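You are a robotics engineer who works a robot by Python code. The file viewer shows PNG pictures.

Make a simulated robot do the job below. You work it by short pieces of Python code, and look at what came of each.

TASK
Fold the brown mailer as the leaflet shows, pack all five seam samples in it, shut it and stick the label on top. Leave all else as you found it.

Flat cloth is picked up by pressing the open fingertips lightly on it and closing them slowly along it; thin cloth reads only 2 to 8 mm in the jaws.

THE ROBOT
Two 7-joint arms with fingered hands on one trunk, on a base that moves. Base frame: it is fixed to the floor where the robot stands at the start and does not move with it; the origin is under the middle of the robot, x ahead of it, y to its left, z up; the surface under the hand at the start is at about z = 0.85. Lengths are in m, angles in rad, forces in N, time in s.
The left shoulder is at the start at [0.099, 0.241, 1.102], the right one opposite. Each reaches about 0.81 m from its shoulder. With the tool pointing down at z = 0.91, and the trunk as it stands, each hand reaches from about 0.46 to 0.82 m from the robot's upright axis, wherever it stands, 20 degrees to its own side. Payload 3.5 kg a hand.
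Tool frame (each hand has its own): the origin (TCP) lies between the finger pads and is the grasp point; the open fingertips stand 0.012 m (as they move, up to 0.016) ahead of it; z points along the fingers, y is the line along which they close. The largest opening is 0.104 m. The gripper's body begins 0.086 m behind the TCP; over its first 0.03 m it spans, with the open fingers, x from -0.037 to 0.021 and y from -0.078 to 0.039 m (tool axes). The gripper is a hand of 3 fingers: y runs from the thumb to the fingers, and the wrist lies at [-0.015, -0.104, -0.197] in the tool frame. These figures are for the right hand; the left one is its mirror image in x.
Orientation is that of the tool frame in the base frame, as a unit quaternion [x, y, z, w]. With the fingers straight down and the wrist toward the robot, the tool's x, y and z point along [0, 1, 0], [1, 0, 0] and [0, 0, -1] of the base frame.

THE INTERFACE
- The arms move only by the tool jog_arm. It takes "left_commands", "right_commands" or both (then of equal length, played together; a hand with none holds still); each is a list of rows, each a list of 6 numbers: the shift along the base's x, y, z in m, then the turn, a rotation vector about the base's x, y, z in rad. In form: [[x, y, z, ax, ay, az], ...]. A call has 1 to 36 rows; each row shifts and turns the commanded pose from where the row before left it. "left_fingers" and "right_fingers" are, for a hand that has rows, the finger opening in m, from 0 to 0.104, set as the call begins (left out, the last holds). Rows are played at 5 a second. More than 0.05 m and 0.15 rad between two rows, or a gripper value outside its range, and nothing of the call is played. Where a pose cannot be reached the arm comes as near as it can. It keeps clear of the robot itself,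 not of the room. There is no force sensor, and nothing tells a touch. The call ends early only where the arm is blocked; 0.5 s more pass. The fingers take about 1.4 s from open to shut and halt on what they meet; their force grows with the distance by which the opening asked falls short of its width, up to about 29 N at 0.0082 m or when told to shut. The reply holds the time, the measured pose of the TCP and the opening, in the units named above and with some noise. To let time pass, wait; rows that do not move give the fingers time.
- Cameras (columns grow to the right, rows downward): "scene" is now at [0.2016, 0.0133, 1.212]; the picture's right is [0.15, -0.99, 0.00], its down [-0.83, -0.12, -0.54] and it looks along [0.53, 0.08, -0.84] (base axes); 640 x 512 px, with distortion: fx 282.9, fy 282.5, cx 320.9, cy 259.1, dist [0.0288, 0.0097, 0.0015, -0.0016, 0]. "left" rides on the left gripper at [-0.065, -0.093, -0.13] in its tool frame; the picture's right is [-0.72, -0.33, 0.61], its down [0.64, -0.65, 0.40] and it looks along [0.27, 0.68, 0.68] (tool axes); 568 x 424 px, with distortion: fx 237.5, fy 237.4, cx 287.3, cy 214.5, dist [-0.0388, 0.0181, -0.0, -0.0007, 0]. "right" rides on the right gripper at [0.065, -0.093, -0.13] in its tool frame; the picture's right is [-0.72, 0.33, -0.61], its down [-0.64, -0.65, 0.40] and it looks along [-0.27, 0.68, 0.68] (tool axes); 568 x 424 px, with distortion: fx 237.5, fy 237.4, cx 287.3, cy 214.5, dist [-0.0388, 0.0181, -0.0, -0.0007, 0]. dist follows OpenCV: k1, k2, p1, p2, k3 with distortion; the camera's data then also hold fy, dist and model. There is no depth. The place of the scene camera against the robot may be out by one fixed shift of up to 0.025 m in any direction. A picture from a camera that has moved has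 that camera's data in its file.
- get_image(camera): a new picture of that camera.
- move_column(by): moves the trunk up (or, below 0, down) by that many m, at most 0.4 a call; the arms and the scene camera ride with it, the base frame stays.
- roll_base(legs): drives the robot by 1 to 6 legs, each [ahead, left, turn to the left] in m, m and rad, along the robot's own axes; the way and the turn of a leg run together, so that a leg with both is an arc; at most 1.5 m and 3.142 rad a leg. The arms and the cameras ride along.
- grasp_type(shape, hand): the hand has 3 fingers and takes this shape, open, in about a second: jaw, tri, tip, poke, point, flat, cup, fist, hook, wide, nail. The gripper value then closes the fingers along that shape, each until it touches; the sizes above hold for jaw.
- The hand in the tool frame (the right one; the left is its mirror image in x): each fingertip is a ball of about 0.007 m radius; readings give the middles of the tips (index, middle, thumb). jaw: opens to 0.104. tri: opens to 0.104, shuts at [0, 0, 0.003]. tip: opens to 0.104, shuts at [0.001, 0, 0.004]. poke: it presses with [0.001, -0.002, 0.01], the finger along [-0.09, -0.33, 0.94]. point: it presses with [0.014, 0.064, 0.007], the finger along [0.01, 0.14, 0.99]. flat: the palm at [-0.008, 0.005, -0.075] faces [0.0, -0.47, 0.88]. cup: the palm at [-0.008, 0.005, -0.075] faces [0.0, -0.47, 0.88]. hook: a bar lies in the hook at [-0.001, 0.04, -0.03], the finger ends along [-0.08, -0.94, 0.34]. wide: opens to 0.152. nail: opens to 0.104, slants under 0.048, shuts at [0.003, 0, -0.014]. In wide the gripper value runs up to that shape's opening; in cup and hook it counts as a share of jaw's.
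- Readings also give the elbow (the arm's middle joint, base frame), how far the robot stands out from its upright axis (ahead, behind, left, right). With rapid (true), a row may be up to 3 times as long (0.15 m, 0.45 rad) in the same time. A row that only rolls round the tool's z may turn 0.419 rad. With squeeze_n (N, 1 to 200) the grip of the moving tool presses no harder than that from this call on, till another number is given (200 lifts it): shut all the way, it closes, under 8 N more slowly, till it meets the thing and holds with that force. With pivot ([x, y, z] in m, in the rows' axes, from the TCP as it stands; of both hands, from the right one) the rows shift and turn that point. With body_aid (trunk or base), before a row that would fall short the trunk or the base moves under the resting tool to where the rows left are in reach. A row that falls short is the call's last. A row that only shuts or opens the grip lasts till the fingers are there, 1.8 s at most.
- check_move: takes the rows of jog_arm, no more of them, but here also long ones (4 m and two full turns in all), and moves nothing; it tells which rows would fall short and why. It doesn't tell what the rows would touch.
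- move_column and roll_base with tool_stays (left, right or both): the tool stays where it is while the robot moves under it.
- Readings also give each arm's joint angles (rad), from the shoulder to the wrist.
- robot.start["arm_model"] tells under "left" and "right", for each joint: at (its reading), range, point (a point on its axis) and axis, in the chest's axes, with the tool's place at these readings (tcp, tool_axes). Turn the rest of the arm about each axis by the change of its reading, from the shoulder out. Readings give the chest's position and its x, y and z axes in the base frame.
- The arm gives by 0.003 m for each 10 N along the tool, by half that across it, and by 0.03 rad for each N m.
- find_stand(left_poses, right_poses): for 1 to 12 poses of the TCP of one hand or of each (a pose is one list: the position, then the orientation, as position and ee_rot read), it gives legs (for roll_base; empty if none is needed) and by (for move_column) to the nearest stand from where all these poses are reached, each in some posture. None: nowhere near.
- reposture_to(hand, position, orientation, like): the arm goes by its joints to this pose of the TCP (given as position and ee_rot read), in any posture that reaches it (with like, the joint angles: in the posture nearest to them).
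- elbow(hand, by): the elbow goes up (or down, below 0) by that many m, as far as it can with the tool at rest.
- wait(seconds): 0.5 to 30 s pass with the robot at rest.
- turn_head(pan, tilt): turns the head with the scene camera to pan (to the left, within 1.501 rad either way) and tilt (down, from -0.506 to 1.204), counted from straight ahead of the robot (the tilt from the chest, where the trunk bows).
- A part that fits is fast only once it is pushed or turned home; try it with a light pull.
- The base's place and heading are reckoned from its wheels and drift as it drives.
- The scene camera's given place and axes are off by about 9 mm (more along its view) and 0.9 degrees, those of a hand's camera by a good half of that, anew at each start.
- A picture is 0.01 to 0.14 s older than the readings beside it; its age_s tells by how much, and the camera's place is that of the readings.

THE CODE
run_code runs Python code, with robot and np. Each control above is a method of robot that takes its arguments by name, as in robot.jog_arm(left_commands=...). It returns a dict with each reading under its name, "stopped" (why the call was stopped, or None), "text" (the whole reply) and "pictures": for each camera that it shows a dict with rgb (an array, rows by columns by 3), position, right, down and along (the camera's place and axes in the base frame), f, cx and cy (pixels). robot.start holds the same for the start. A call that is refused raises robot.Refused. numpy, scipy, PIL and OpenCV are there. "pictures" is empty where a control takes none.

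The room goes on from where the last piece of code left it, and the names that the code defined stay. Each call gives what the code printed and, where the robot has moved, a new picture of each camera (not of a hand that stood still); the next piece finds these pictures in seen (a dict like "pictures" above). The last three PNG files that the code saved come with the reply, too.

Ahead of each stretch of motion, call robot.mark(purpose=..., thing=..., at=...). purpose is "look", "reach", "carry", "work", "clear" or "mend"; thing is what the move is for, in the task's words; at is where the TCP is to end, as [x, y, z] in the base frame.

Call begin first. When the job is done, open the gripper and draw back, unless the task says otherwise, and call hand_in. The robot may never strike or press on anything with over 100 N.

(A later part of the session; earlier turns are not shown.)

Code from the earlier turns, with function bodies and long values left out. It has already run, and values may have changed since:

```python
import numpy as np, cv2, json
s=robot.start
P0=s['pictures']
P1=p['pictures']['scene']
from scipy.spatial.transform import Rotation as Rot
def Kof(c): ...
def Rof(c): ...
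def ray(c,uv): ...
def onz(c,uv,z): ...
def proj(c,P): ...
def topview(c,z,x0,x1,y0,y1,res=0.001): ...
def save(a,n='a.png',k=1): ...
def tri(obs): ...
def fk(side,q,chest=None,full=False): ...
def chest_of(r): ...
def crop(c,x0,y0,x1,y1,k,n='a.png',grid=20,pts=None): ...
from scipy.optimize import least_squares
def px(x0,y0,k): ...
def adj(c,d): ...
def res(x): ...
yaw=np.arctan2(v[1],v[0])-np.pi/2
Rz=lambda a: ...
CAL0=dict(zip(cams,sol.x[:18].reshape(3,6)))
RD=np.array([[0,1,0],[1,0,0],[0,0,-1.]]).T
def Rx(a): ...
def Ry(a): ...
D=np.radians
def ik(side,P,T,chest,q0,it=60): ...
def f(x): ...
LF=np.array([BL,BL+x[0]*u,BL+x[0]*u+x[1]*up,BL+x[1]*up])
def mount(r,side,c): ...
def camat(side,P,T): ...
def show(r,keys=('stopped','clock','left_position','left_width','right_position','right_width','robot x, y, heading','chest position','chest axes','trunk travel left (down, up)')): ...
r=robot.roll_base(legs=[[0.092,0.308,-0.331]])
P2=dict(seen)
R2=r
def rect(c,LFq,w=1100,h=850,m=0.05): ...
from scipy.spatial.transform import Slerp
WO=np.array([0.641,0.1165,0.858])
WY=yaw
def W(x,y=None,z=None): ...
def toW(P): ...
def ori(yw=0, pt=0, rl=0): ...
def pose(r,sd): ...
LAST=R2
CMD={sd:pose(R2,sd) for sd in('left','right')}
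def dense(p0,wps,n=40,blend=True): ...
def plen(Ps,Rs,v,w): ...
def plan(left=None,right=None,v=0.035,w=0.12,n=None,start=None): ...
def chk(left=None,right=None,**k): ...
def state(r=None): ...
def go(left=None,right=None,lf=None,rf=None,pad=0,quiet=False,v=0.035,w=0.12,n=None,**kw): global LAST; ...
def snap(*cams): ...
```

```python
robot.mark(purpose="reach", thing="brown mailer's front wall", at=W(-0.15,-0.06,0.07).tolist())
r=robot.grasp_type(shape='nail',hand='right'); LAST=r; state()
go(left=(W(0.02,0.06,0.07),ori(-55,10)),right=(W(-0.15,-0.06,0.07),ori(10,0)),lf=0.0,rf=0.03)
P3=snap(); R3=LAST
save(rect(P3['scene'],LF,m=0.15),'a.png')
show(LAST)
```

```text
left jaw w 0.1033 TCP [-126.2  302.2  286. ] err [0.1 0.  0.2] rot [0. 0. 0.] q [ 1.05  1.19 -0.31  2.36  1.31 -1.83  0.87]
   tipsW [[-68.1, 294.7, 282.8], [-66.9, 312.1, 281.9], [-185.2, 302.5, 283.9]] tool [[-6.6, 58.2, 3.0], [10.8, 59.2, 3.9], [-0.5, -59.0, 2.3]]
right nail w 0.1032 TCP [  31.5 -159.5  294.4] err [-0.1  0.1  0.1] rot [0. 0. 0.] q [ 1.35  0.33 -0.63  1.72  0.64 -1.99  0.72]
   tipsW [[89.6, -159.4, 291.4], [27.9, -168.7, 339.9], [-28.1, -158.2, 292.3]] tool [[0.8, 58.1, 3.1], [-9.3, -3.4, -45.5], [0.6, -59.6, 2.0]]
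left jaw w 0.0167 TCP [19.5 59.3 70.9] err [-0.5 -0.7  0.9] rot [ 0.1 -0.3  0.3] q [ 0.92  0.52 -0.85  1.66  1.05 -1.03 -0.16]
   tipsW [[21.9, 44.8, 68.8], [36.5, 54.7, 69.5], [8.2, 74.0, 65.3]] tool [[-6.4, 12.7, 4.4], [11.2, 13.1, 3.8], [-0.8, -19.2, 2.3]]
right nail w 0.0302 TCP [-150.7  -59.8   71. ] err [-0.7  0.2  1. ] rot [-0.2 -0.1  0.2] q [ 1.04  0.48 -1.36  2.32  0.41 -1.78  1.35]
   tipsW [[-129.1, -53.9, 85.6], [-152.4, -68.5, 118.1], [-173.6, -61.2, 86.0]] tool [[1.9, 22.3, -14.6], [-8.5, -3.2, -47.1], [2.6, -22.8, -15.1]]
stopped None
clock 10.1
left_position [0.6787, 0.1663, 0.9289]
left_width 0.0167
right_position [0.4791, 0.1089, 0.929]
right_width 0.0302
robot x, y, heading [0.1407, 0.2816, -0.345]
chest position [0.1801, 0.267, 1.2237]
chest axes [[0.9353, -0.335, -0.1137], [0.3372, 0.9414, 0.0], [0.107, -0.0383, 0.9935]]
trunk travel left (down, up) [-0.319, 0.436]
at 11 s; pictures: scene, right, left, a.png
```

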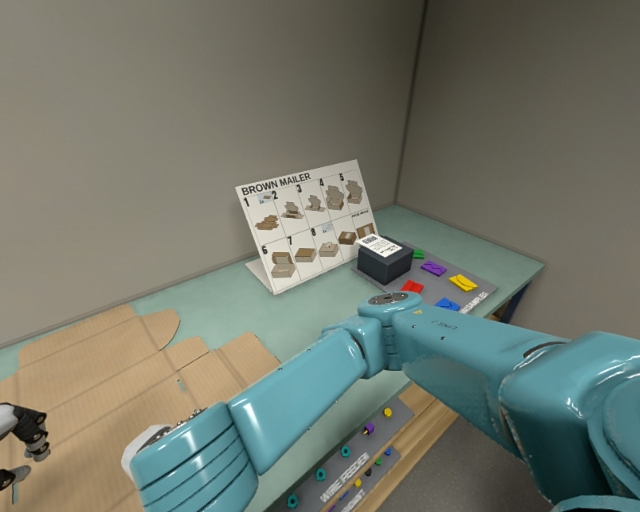

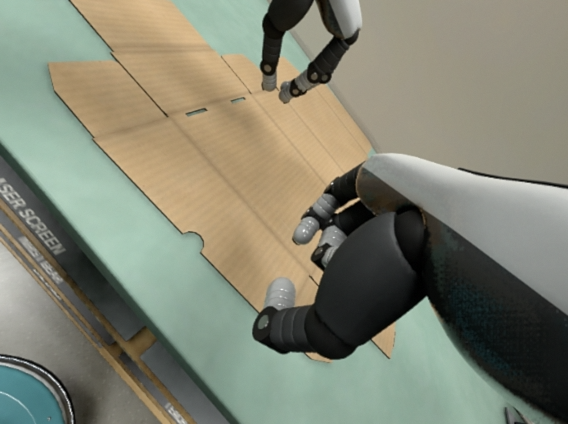

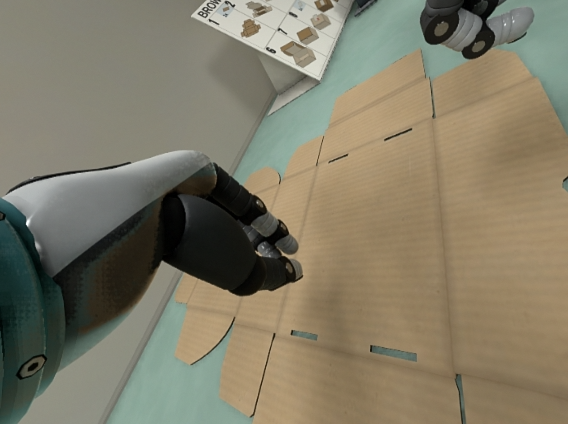

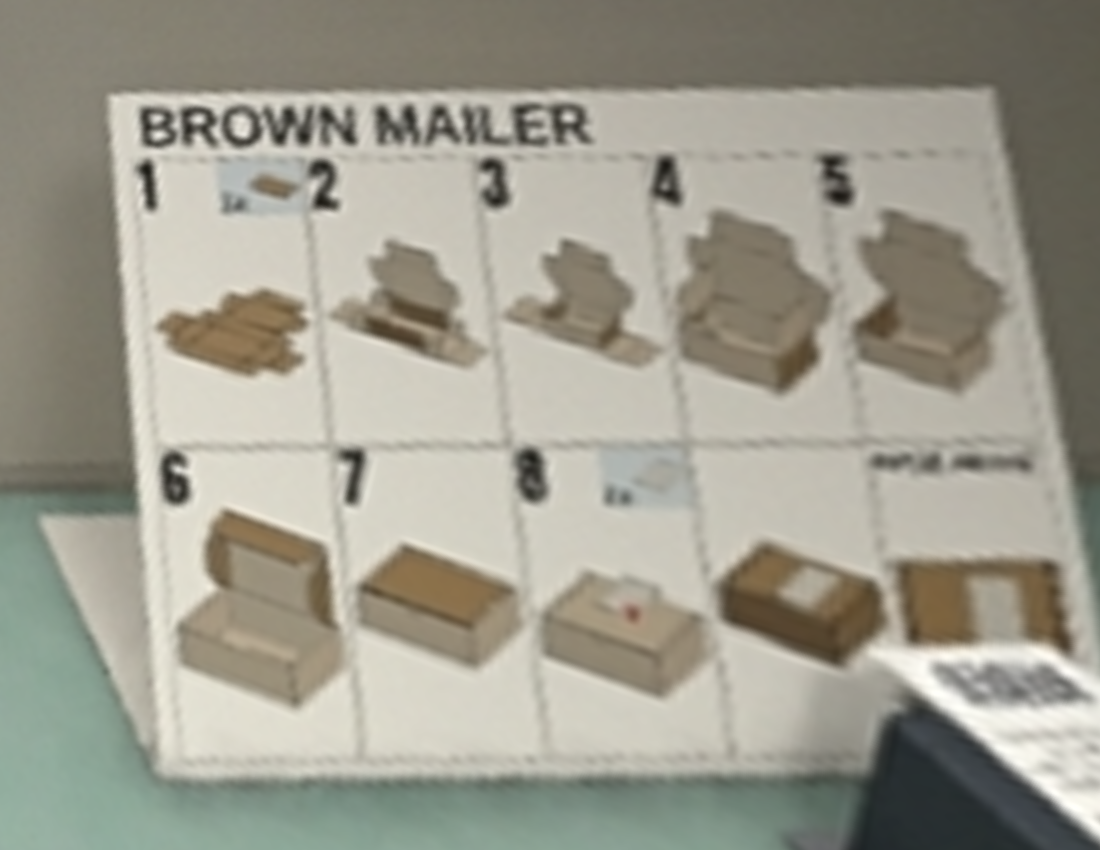

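```python
robot.mark(purpose="look", thing="brown mailer", at=W(-0.15,-0.06,0.07).tolist())
r=robot.turn_head(pan=0.0,tilt=0.85); LAST=r
P4=snap(); R4=LAST
crop(P4['scene'],120,100,520,420,4,'a.png')
crop(P4['right'],220,150,440,380,5,'b.png')
crop(P4['left'],400,0,568,100,8,'c.png')
```

```text
at 12 s; pictures: scene, left, a.png, b.png, c.png
```

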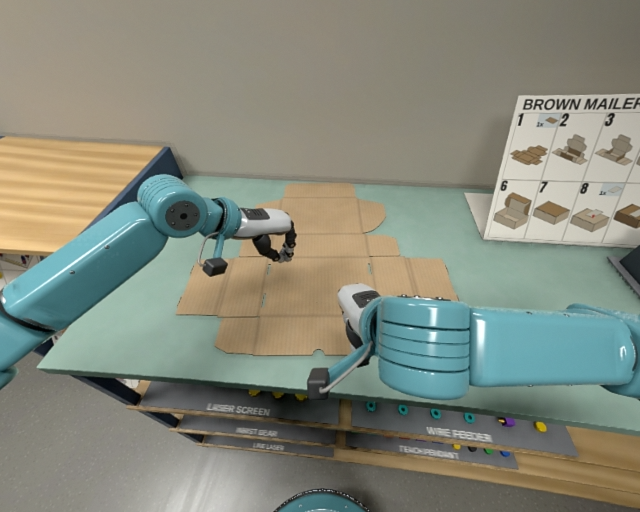

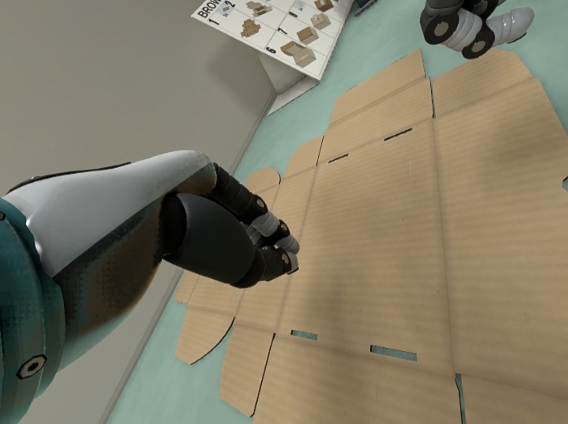

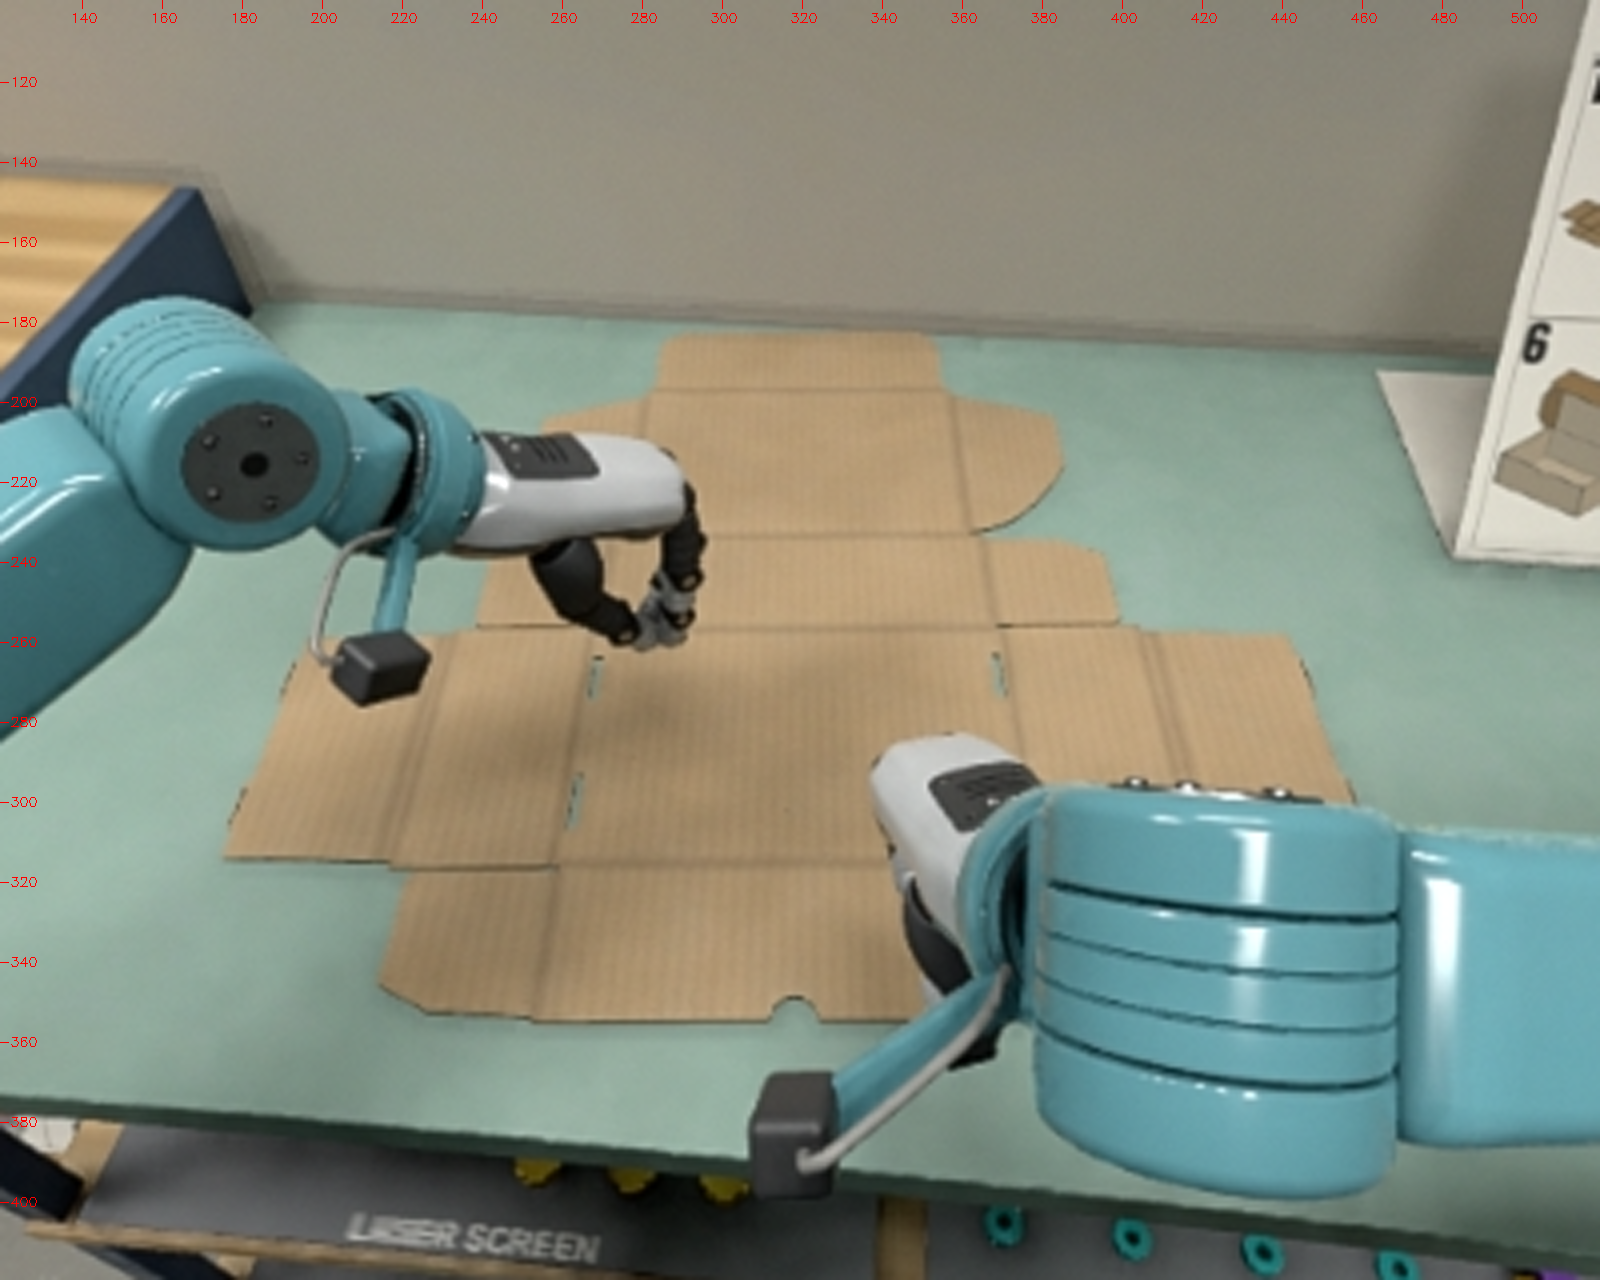

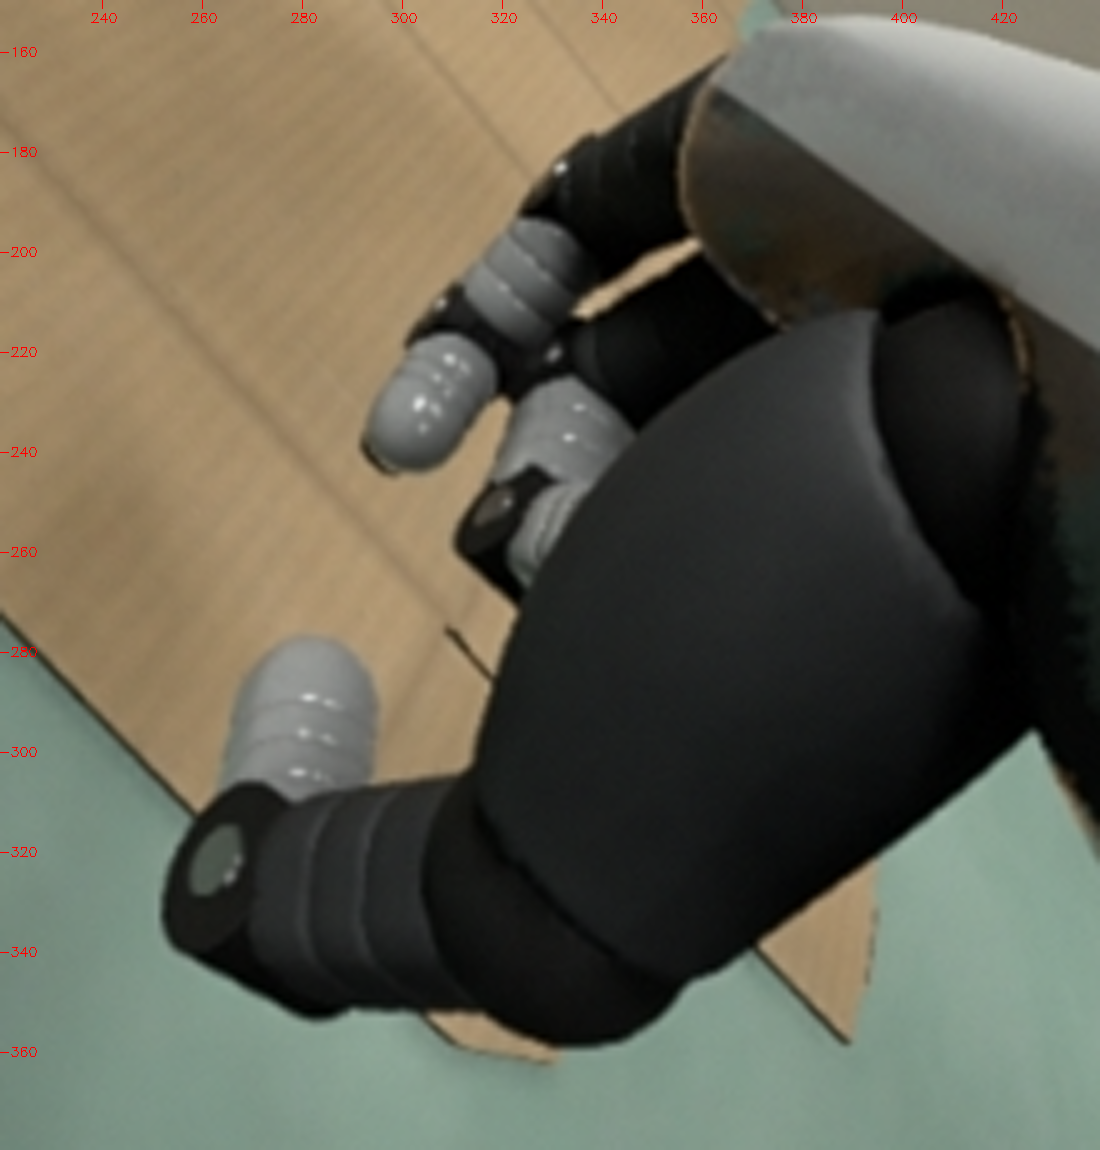

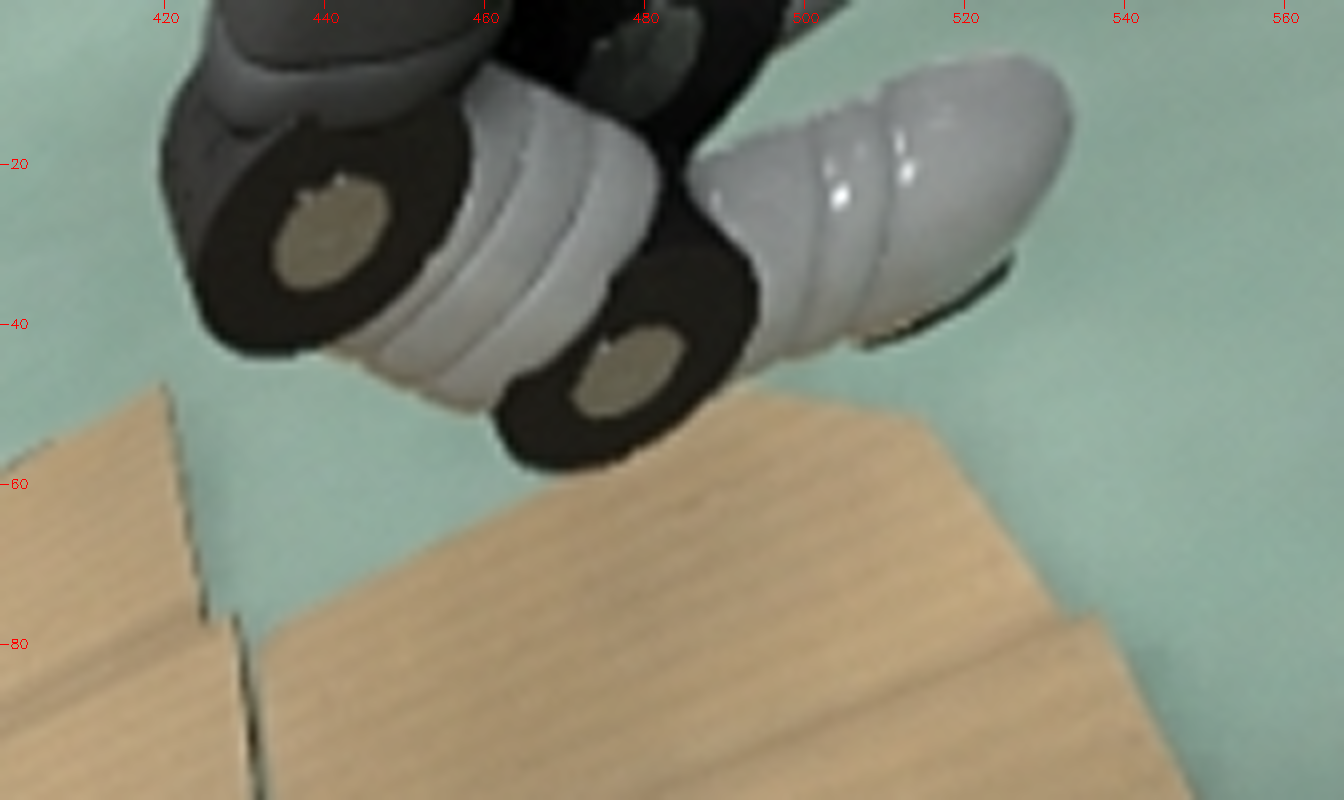

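```python
def wtop(c,z=0.002,x0=-0.17,x1=0.37,y0=-0.29,y1=0.29,res=0.0004,grid=True):
    xs=np.arange(x1,x0,-res); ys=np.arange(y1,y0,-res)
    X,Y=np.meshgrid(xs,ys,indexing='ij')
    uv=proj(c,W(np.c_[X.ravel(),Y.ravel(),np.full(X.size,z)])).astype(np.float32)
    a=cv2.remap(c['rgb'],uv[:,0].reshape(X.shape),uv[:,1].reshape(X.shape),cv2.INTER_CUBIC)
    if grid:
        st=0.02
        for x in np.arange(np.ceil(x0/st),x1/st)*st:
            i=int(round((x1-x)/res)); cv2.putText(a,str(int(round(x*1000))),(2,i+4),0,0.4,(255,0,0),1)
            for y in np.arange(np.ceil(y0/st),y1/st)*st: cv2.circle(a,(int(round((y1-y)/res)),i),1,(255,0,0),-1)
        for y in np.arange(np.ceil(y0/st),y1/st)*st: cv2.putText(a,str(int(round(y*1000))),(int((y1-y)/res)-14,12),0,0.4,(255,0,0),1)
    return a
save(wtop(P4['left']),'a.png'); save(wtop(P4['right']),'b.png'); save(wtop(adj(P0['scene'],CAL0['scene']),z=0.0044),'c.png')
```

```text
at 12 s; pictures: a.png, b.png, c.png
```

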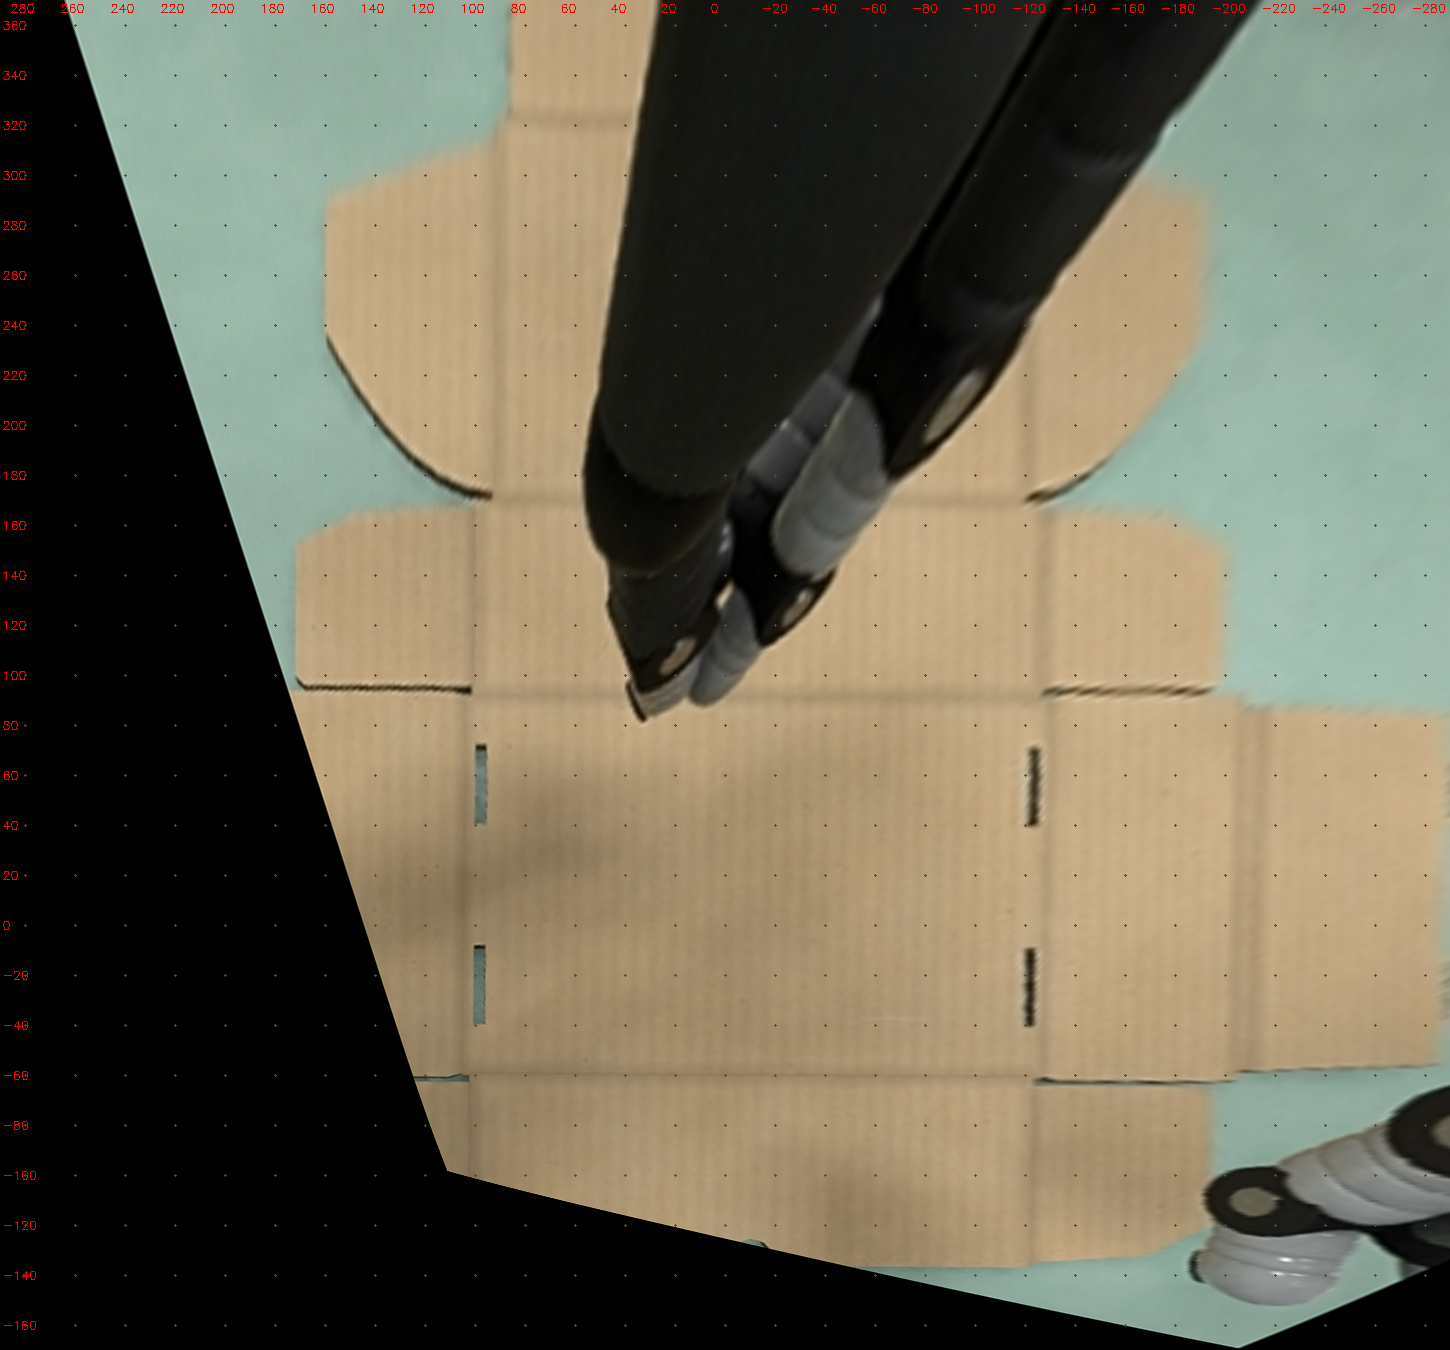

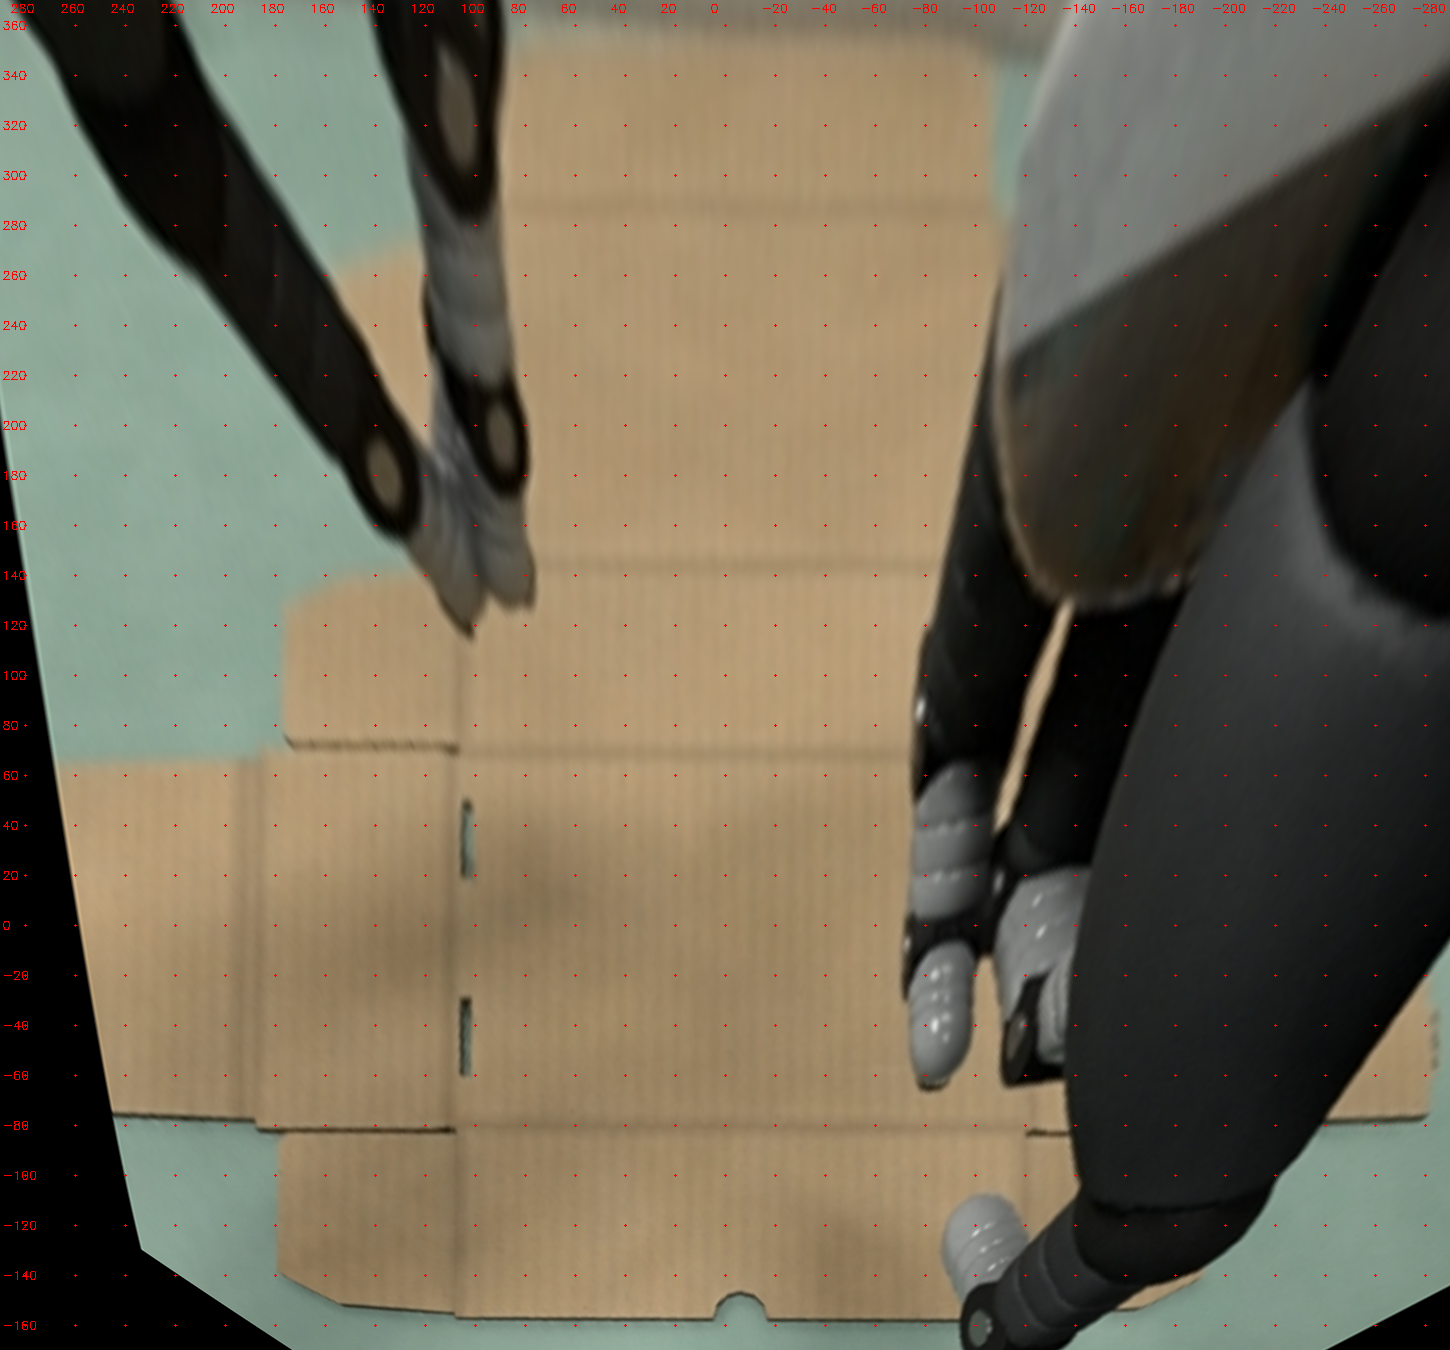

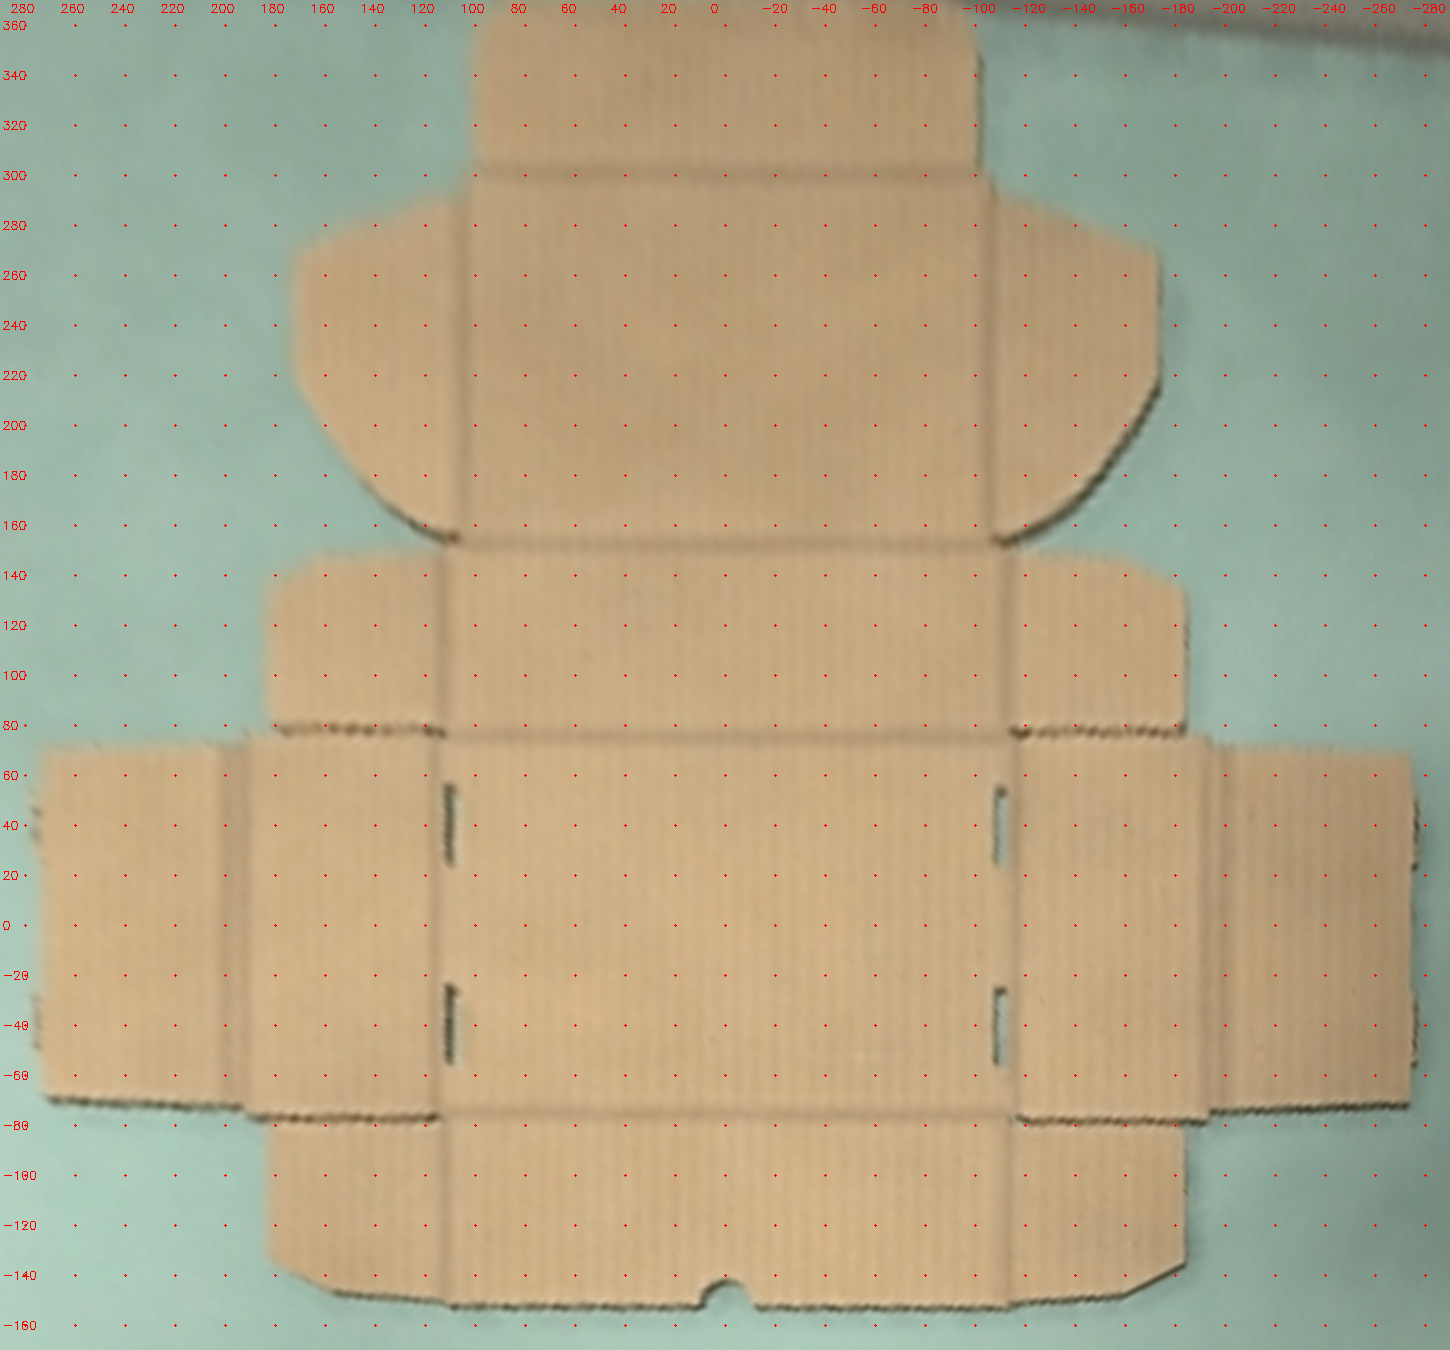

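```python
from scipy.ndimage import map_coordinates
dim0=dict(fw=151.5,fy=113,ey=183,ex1=147.5,ex2=135,sy=193,sx=77,iy=273,ix0=73,ix1=70,wy=173,wx1=214,wx2=270,wx3=294,ty=101,tx=371,sl=109.8)
DK=list(dim0)
def outline(d):
    segs=[]
    half=[((-d['fw'],14),(-d['fw'],110)),((-149.5,118),(-d['ex1'],157)),((-d['ex2']+3,d['ey']),(-84,d['ey'])),
      ((-d['ix0'],204),(-d['ix1'],d['iy']-3)),((-67,d['iy']),(-58,d['iy'])),((-20,d['iy']),(20,d['iy'])),((58,d['iy']),(67,d['iy'])),((d['ix1'],d['iy']-3),(d['ix0'],204)),
      ((84,d['ey']),(d['ex2']-3,d['ey'])),((d['ex1'],157),(148.7,135)),((d['wx1']+4,d['wy']),(d['wx2']-4,d['wy'])),((d['wx2']+2,d['wy']-5.5),(d['wx3']-2,112)),((306,d['ty']),(345,d['ty'])),((d['tx'],75),(d['tx'],5))]
    ns=[8,3,4,5,1,3,1,5,4,2,4,4,3,3]
    P=[];N=[]
    for (a,b),n in zip(half,ns):
        a=np.array(a,float);b=np.array(b,float);t=(b-a)/np.linalg.norm(b-a); nn=np.array([-t[1],t[0]])
        for u in (np.arange(n)+.5)/n:
            for sg in(1,-1): P.append((a+u*(b-a))*[1,sg]);N.append(nn*[1,sg])
    return np.array(P)/1000,np.array(N)
views=[(P0['scene'],'scene',0),(P1,'scene',0),(P0['left'],'left',0),(P0['right'],'right',0),(P2['scene'],'scene',1),(P2['left'],'left',1),(P2['right'],'right',1),(P4['scene'],'scene',1),(P4['left'],'left',1),(P4['right'],'right',1)]
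def b2w(p,pose,z): return np.c_[p@Rz(pose[2])[:2,:2].T+pose[:2],np.full(len(p),z)]
def findedges(c,pose,z,d,rng_):
    P,N=outline(d); A=proj(c,b2w(P,pose,z)); T=proj(c,b2w(P+0.002*np.c_[N[:,1],-N[:,0]],pose,z))-A; B=proj(c,b2w(P+0.002*N,pose,z))-A
    im=c['rgb'].astype(float); H,Wd=im.shape[:2]; out=[]
    for i in range(len(P)):
        if not(8<A[i,0]<Wd-8 and 8<A[i,1]<H-8): continue
        t=T[i]/np.linalg.norm(T[i]); n=np.array([-t[1],t[0]]); n*=np.sign(n@B[i])
        ss=np.arange(-rng_-4,rng_+4.01,0.25); Q=A[i]+ss[:,None,None]*n+np.array([-1,0,1])[None,:,None]*t
        col=np.stack([map_coordinates(im[...,k],[Q[...,1],Q[...,0]],order=1,mode='nearest').mean(1) for k in range(3)],1)
        br=(col[:,0]-col[:,1])/(col[:,1]+20); best=None
        cand=[j for j in range(14,len(ss)-14) if br[j-12]>0.09 and br[j+13]<-0.06 and br[j]>=0.02>br[j+1]]
        if not cand: continue
        j=min(cand,key=lambda j:abs(ss[j])); g=-np.gradient(col[:,0]); lo=max(0,j-10); k=lo+np.argmax(g[lo:j+5]); ww=np.clip(g[max(0,k-4):k+5],0,None)
        if ww.sum()<=0: continue
        e=(ww*ss[max(0,k-4):k+5]).sum()/ww.sum(); out.append((i,A[i]+e*n,n))
    return out
CI={'scene':0,'left':1,'right':2}
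def unpack(x): return x[:18].reshape(3,6),x[18:24].reshape(2,3),x[24],dict(zip(DK,x[25:]))
def tipW(r,sd,i): P,T=pose(r,sd); return P+T@np.array(r[sd+'_fingertips'][i])
tipobs=[(P4['right'],'right',tipW(R4,'right',0),(304,233)),(P4['right'],'right',tipW(R4,'right',2),(281,291)),(P4['left'],'left',tipW(R4,'right',0),(519,19)),
        (P0['scene'],'scene',tipW(s,'right',2),(524,129.5)),(P0['scene'],'scene',tipW(s,'right',0),(497,72.5)),(P0['right'],'right',tipW(s,'right',0),(298,208)),(P0['right'],'right',tipW(s,'right',2),(239,369)),
        (P0['left'],'left',tipW(s,'left',0),(270,201)),(P0['left'],'left',tipW(s,'left',1),(256,213)),(P0['left'],'left',tipW(s,'left',2),(319,337))]
for c,k,Pt,uv in tipobs: print(k,proj(c,Pt)[0]-uv)
x=np.r_[np.zeros(18),WO[:2],WY,WO[:2]+[0,-0.006],WY,0.861,[dim0[k] for k in DK]]
def resid(x,E):
    Dc,ps,z,d=unpack(x); P,N=outline(d); r=[]
    for (c,k,j),e in zip(views,E):
        if not e: continue
        A=proj(adj(c,Dc[CI[k]]),b2w(P[[q[0] for q in e]],ps[j],z))
        r.append(((A-np.array([q[1] for q in e]))*np.array([q[2] for q in e])).sum(1)/0.7)
    for c,k,Pt,uv in tipobs: r.append((proj(adj(c,Dc[CI[k]]),Pt)[0]-uv)/1.5)
    r+= [Dc[0,:3]/.01,Dc[0,3:]/.012,Dc[1:,:3].ravel()/.004,Dc[1:,3:].ravel()/.007,(x[25:]-[dim0[k] for k in DK])/2,(ps[1]-ps[0])/[.015,.015,.02]]
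    return np.concatenate(r)
for rg in(14,10,6,3,3):
    Dc,ps,z,d=unpack(x); E=[findedges(adj(c,Dc[CI[k]]),ps[j],z,d,rg) for c,k,j in views]
    sol=least_squares(resid,x,args=(E,),loss='soft_l1',x_scale='jac'); x=sol.x
    print([len(e) for e in E],sol.cost,np.median(abs(sol.fun)))
Dc,ps,z,d=unpack(x); print(Dc,ps,np.degrees(ps[:,2]),z,{k:round(v,1) for k,v in d.items()},sep='\n')
for c,k,Pt,uv in tipobs: print(k,proj(adj(c,Dc[CI[k]]),Pt)[0]-uv)
print(np.sqrt(np.diag(np.linalg.inv(sol.jac.T@sol.jac)))[18:25])
```

```text
right [ 0.7465 -3.4907]
right [  2.8519 -10.3092]
left [22.2965 -0.6434]
scene [-9.5214  3.2921]
scene [-6.8177  4.6264]
right [ 2.0759 -1.5913]
right [  8.0417 -23.7328]
left [6.885  4.2334]
left [7.7073 4.3926]
left [11.2909  5.6983]
[93, 36, 55, 48, 47, 53, 44, 73, 40, 43] 245.2732668203144 0.3684148116728114
[94, 36, 58, 48, 46, 60, 43, 68, 54, 44] 105.29485692982782 0.30512157468165335
[94, 36, 58, 48, 46, 60, 43, 68, 54, 43] 105.56020036063137 0.32884054086512626
[94, 36, 58, 48, 46, 60, 43, 68, 54, 43] 106.16187164658514 0.33457097249540546
[94, 36, 58, 48, 46, 60, 43, 68, 54, 43] 105.5546511319927 0.3313076543206599
[[ 0.0089 -0.0051  0.0091  0.0062  0.0158  0.0042]
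 [ 0.0049  0.0028 -0.0083  0.0054 -0.0122  0.0086]
 [ 0.0027 -0.0001  0.0083 -0.0058 -0.0018  0.0001]]
[[ 0.6432  0.1142 -0.3223]
 [ 0.6425  0.1072 -0.3333]]
[-18.468  -19.0992]
0.8560481139930063
{'fw': np.float64(153.0), 'fy': np.float64(113.0), 'ey': np.float64(186.2), 'ex1': np.float64(148.6), 'ex2': np.float64(135.0), 'sy': np.float64(193.0), 'sx': np.float64(77.0), 'iy': np.float64(278.0), 'ix0': np.float64(72.6), 'ix1': np.float64(69.7), 'wy': np.float64(174.3), 'wx1': np.float64(214.0), 'wx2': np.float64(270.4), 'wx3': np.float64(294.3), 'ty': np.float64(101.6), 'tx': np.float64(372.1), 'sl': np.float64(109.8)}
right [-2.6359 -1.1629]
right [-2.5236 -4.5082]
left [-8.3637 10.5421]
scene [-4.4068  1.5717]
scene [-1.8975  0.3092]
right [-0.9743 -0.3907]
right [ -0.4086 -12.8843]
left [-0.8548  0.1085]
left [ 0.4616 -0.2046]
left [-3.3986 -7.817 ]
[0.0006 0.0006 0.0013 0.0004 0.0006 0.0013 0.0008]
at 12 s; pictures: none, as the robot has not moved
```

```python
tipobs_all=tipobs; tipobs=[tipobs_all[i] for i in(0,4,5,7,8)]
for rg in(3,3):
    Dc,ps,z,d=unpack(x); E=[findedges(adj(c,Dc[CI[k]]),ps[j],z,d,rg) for c,k,j in views]
    sol=least_squares(resid,x,args=(E,),loss='soft_l1',x_scale='jac'); x=sol.x
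Dc,ps,z,d=unpack(x); print(sol.cost,Dc,ps,np.degrees(ps[:,2]),z,{k:round(float(v),1) for k,v in d.items()},sep='\n')
CAL={k:Dc[CI[k]].copy() for k in CI}
def cal(Pd): return {k:adj(Pd[k],CAL[k]) for k in Pd}
def tipsall(r): return np.array([tipW(r,sd,i) for sd in('left','right') for i in range(3)])
C4=cal(P4); C0=cal(P0)
def circ(a,c,pts,x0,y0,k,rad=0.007):
    for p in pts:
        uv=proj(c,p)[0]
        if uv[0]<-100: continue
        v=p-c['position']; v/=np.linalg.norm(v); e1=np.cross(v,[0,0,1.]); e1/=np.linalg.norm(e1); e2=np.cross(v,e1)
        Q=proj(c,[p+rad*(np.cos(t)*e1+np.sin(t)*e2) for t in np.linspace(0,6.283,25)])
        cv2.polylines(a,[((Q-[x0,y0]+.5)*k).astype(np.int32)],True,(255,0,0),1,cv2.LINE_AA)
    return a
def ct(c,r,x0,y0,x1,y1,k): return circ(crop(c,x0,y0,x1,y1,k,None),c,tipsall(r),x0,y0,k)
save(np.hstack([ct(C4['right'],R4,230,200,350,340,5),ct(C4['left'],R4,420,0,540,140,5),ct(C4['right'],R4,230,0,350,140,5)]),'a.png')
save(np.hstack([ct(C0['right'],s,200,180,330,400,4),ct(C0['left'],s,220,160,350,380,4),ct(C0['scene'],s,460,0,590,220,4)]),'b.png')
```

```text
71.66261542775712
[[ 0.0089 -0.005   0.0084  0.0056  0.0153  0.0037]
 [ 0.0052  0.0023 -0.0093  0.0047 -0.0111  0.0079]
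 [ 0.0036 -0.0002  0.007  -0.0052 -0.0012 -0.0005]]
[[ 0.6426  0.1139 -0.3231]
 [ 0.6419  0.1073 -0.3341]]
[-18.5127 -19.1432]
0.8573146765224616
{'fw': 152.8, 'fy': 113.0, 'ey': 186.0, 'ex1': 148.4, 'ex2': 135.0, 'sy': 193.0, 'sx': 77.0, 'iy': 277.7, 'ix0': 72.5, 'ix1': 69.7, 'wy': 174.3, 'wx1': 214.0, 'wx2': 270.2, 'wx3': 294.3, 'ty': 101.6, 'tx': 371.6, 'sl': 109.8}
at 12 s; pictures: a.png, b.png
```

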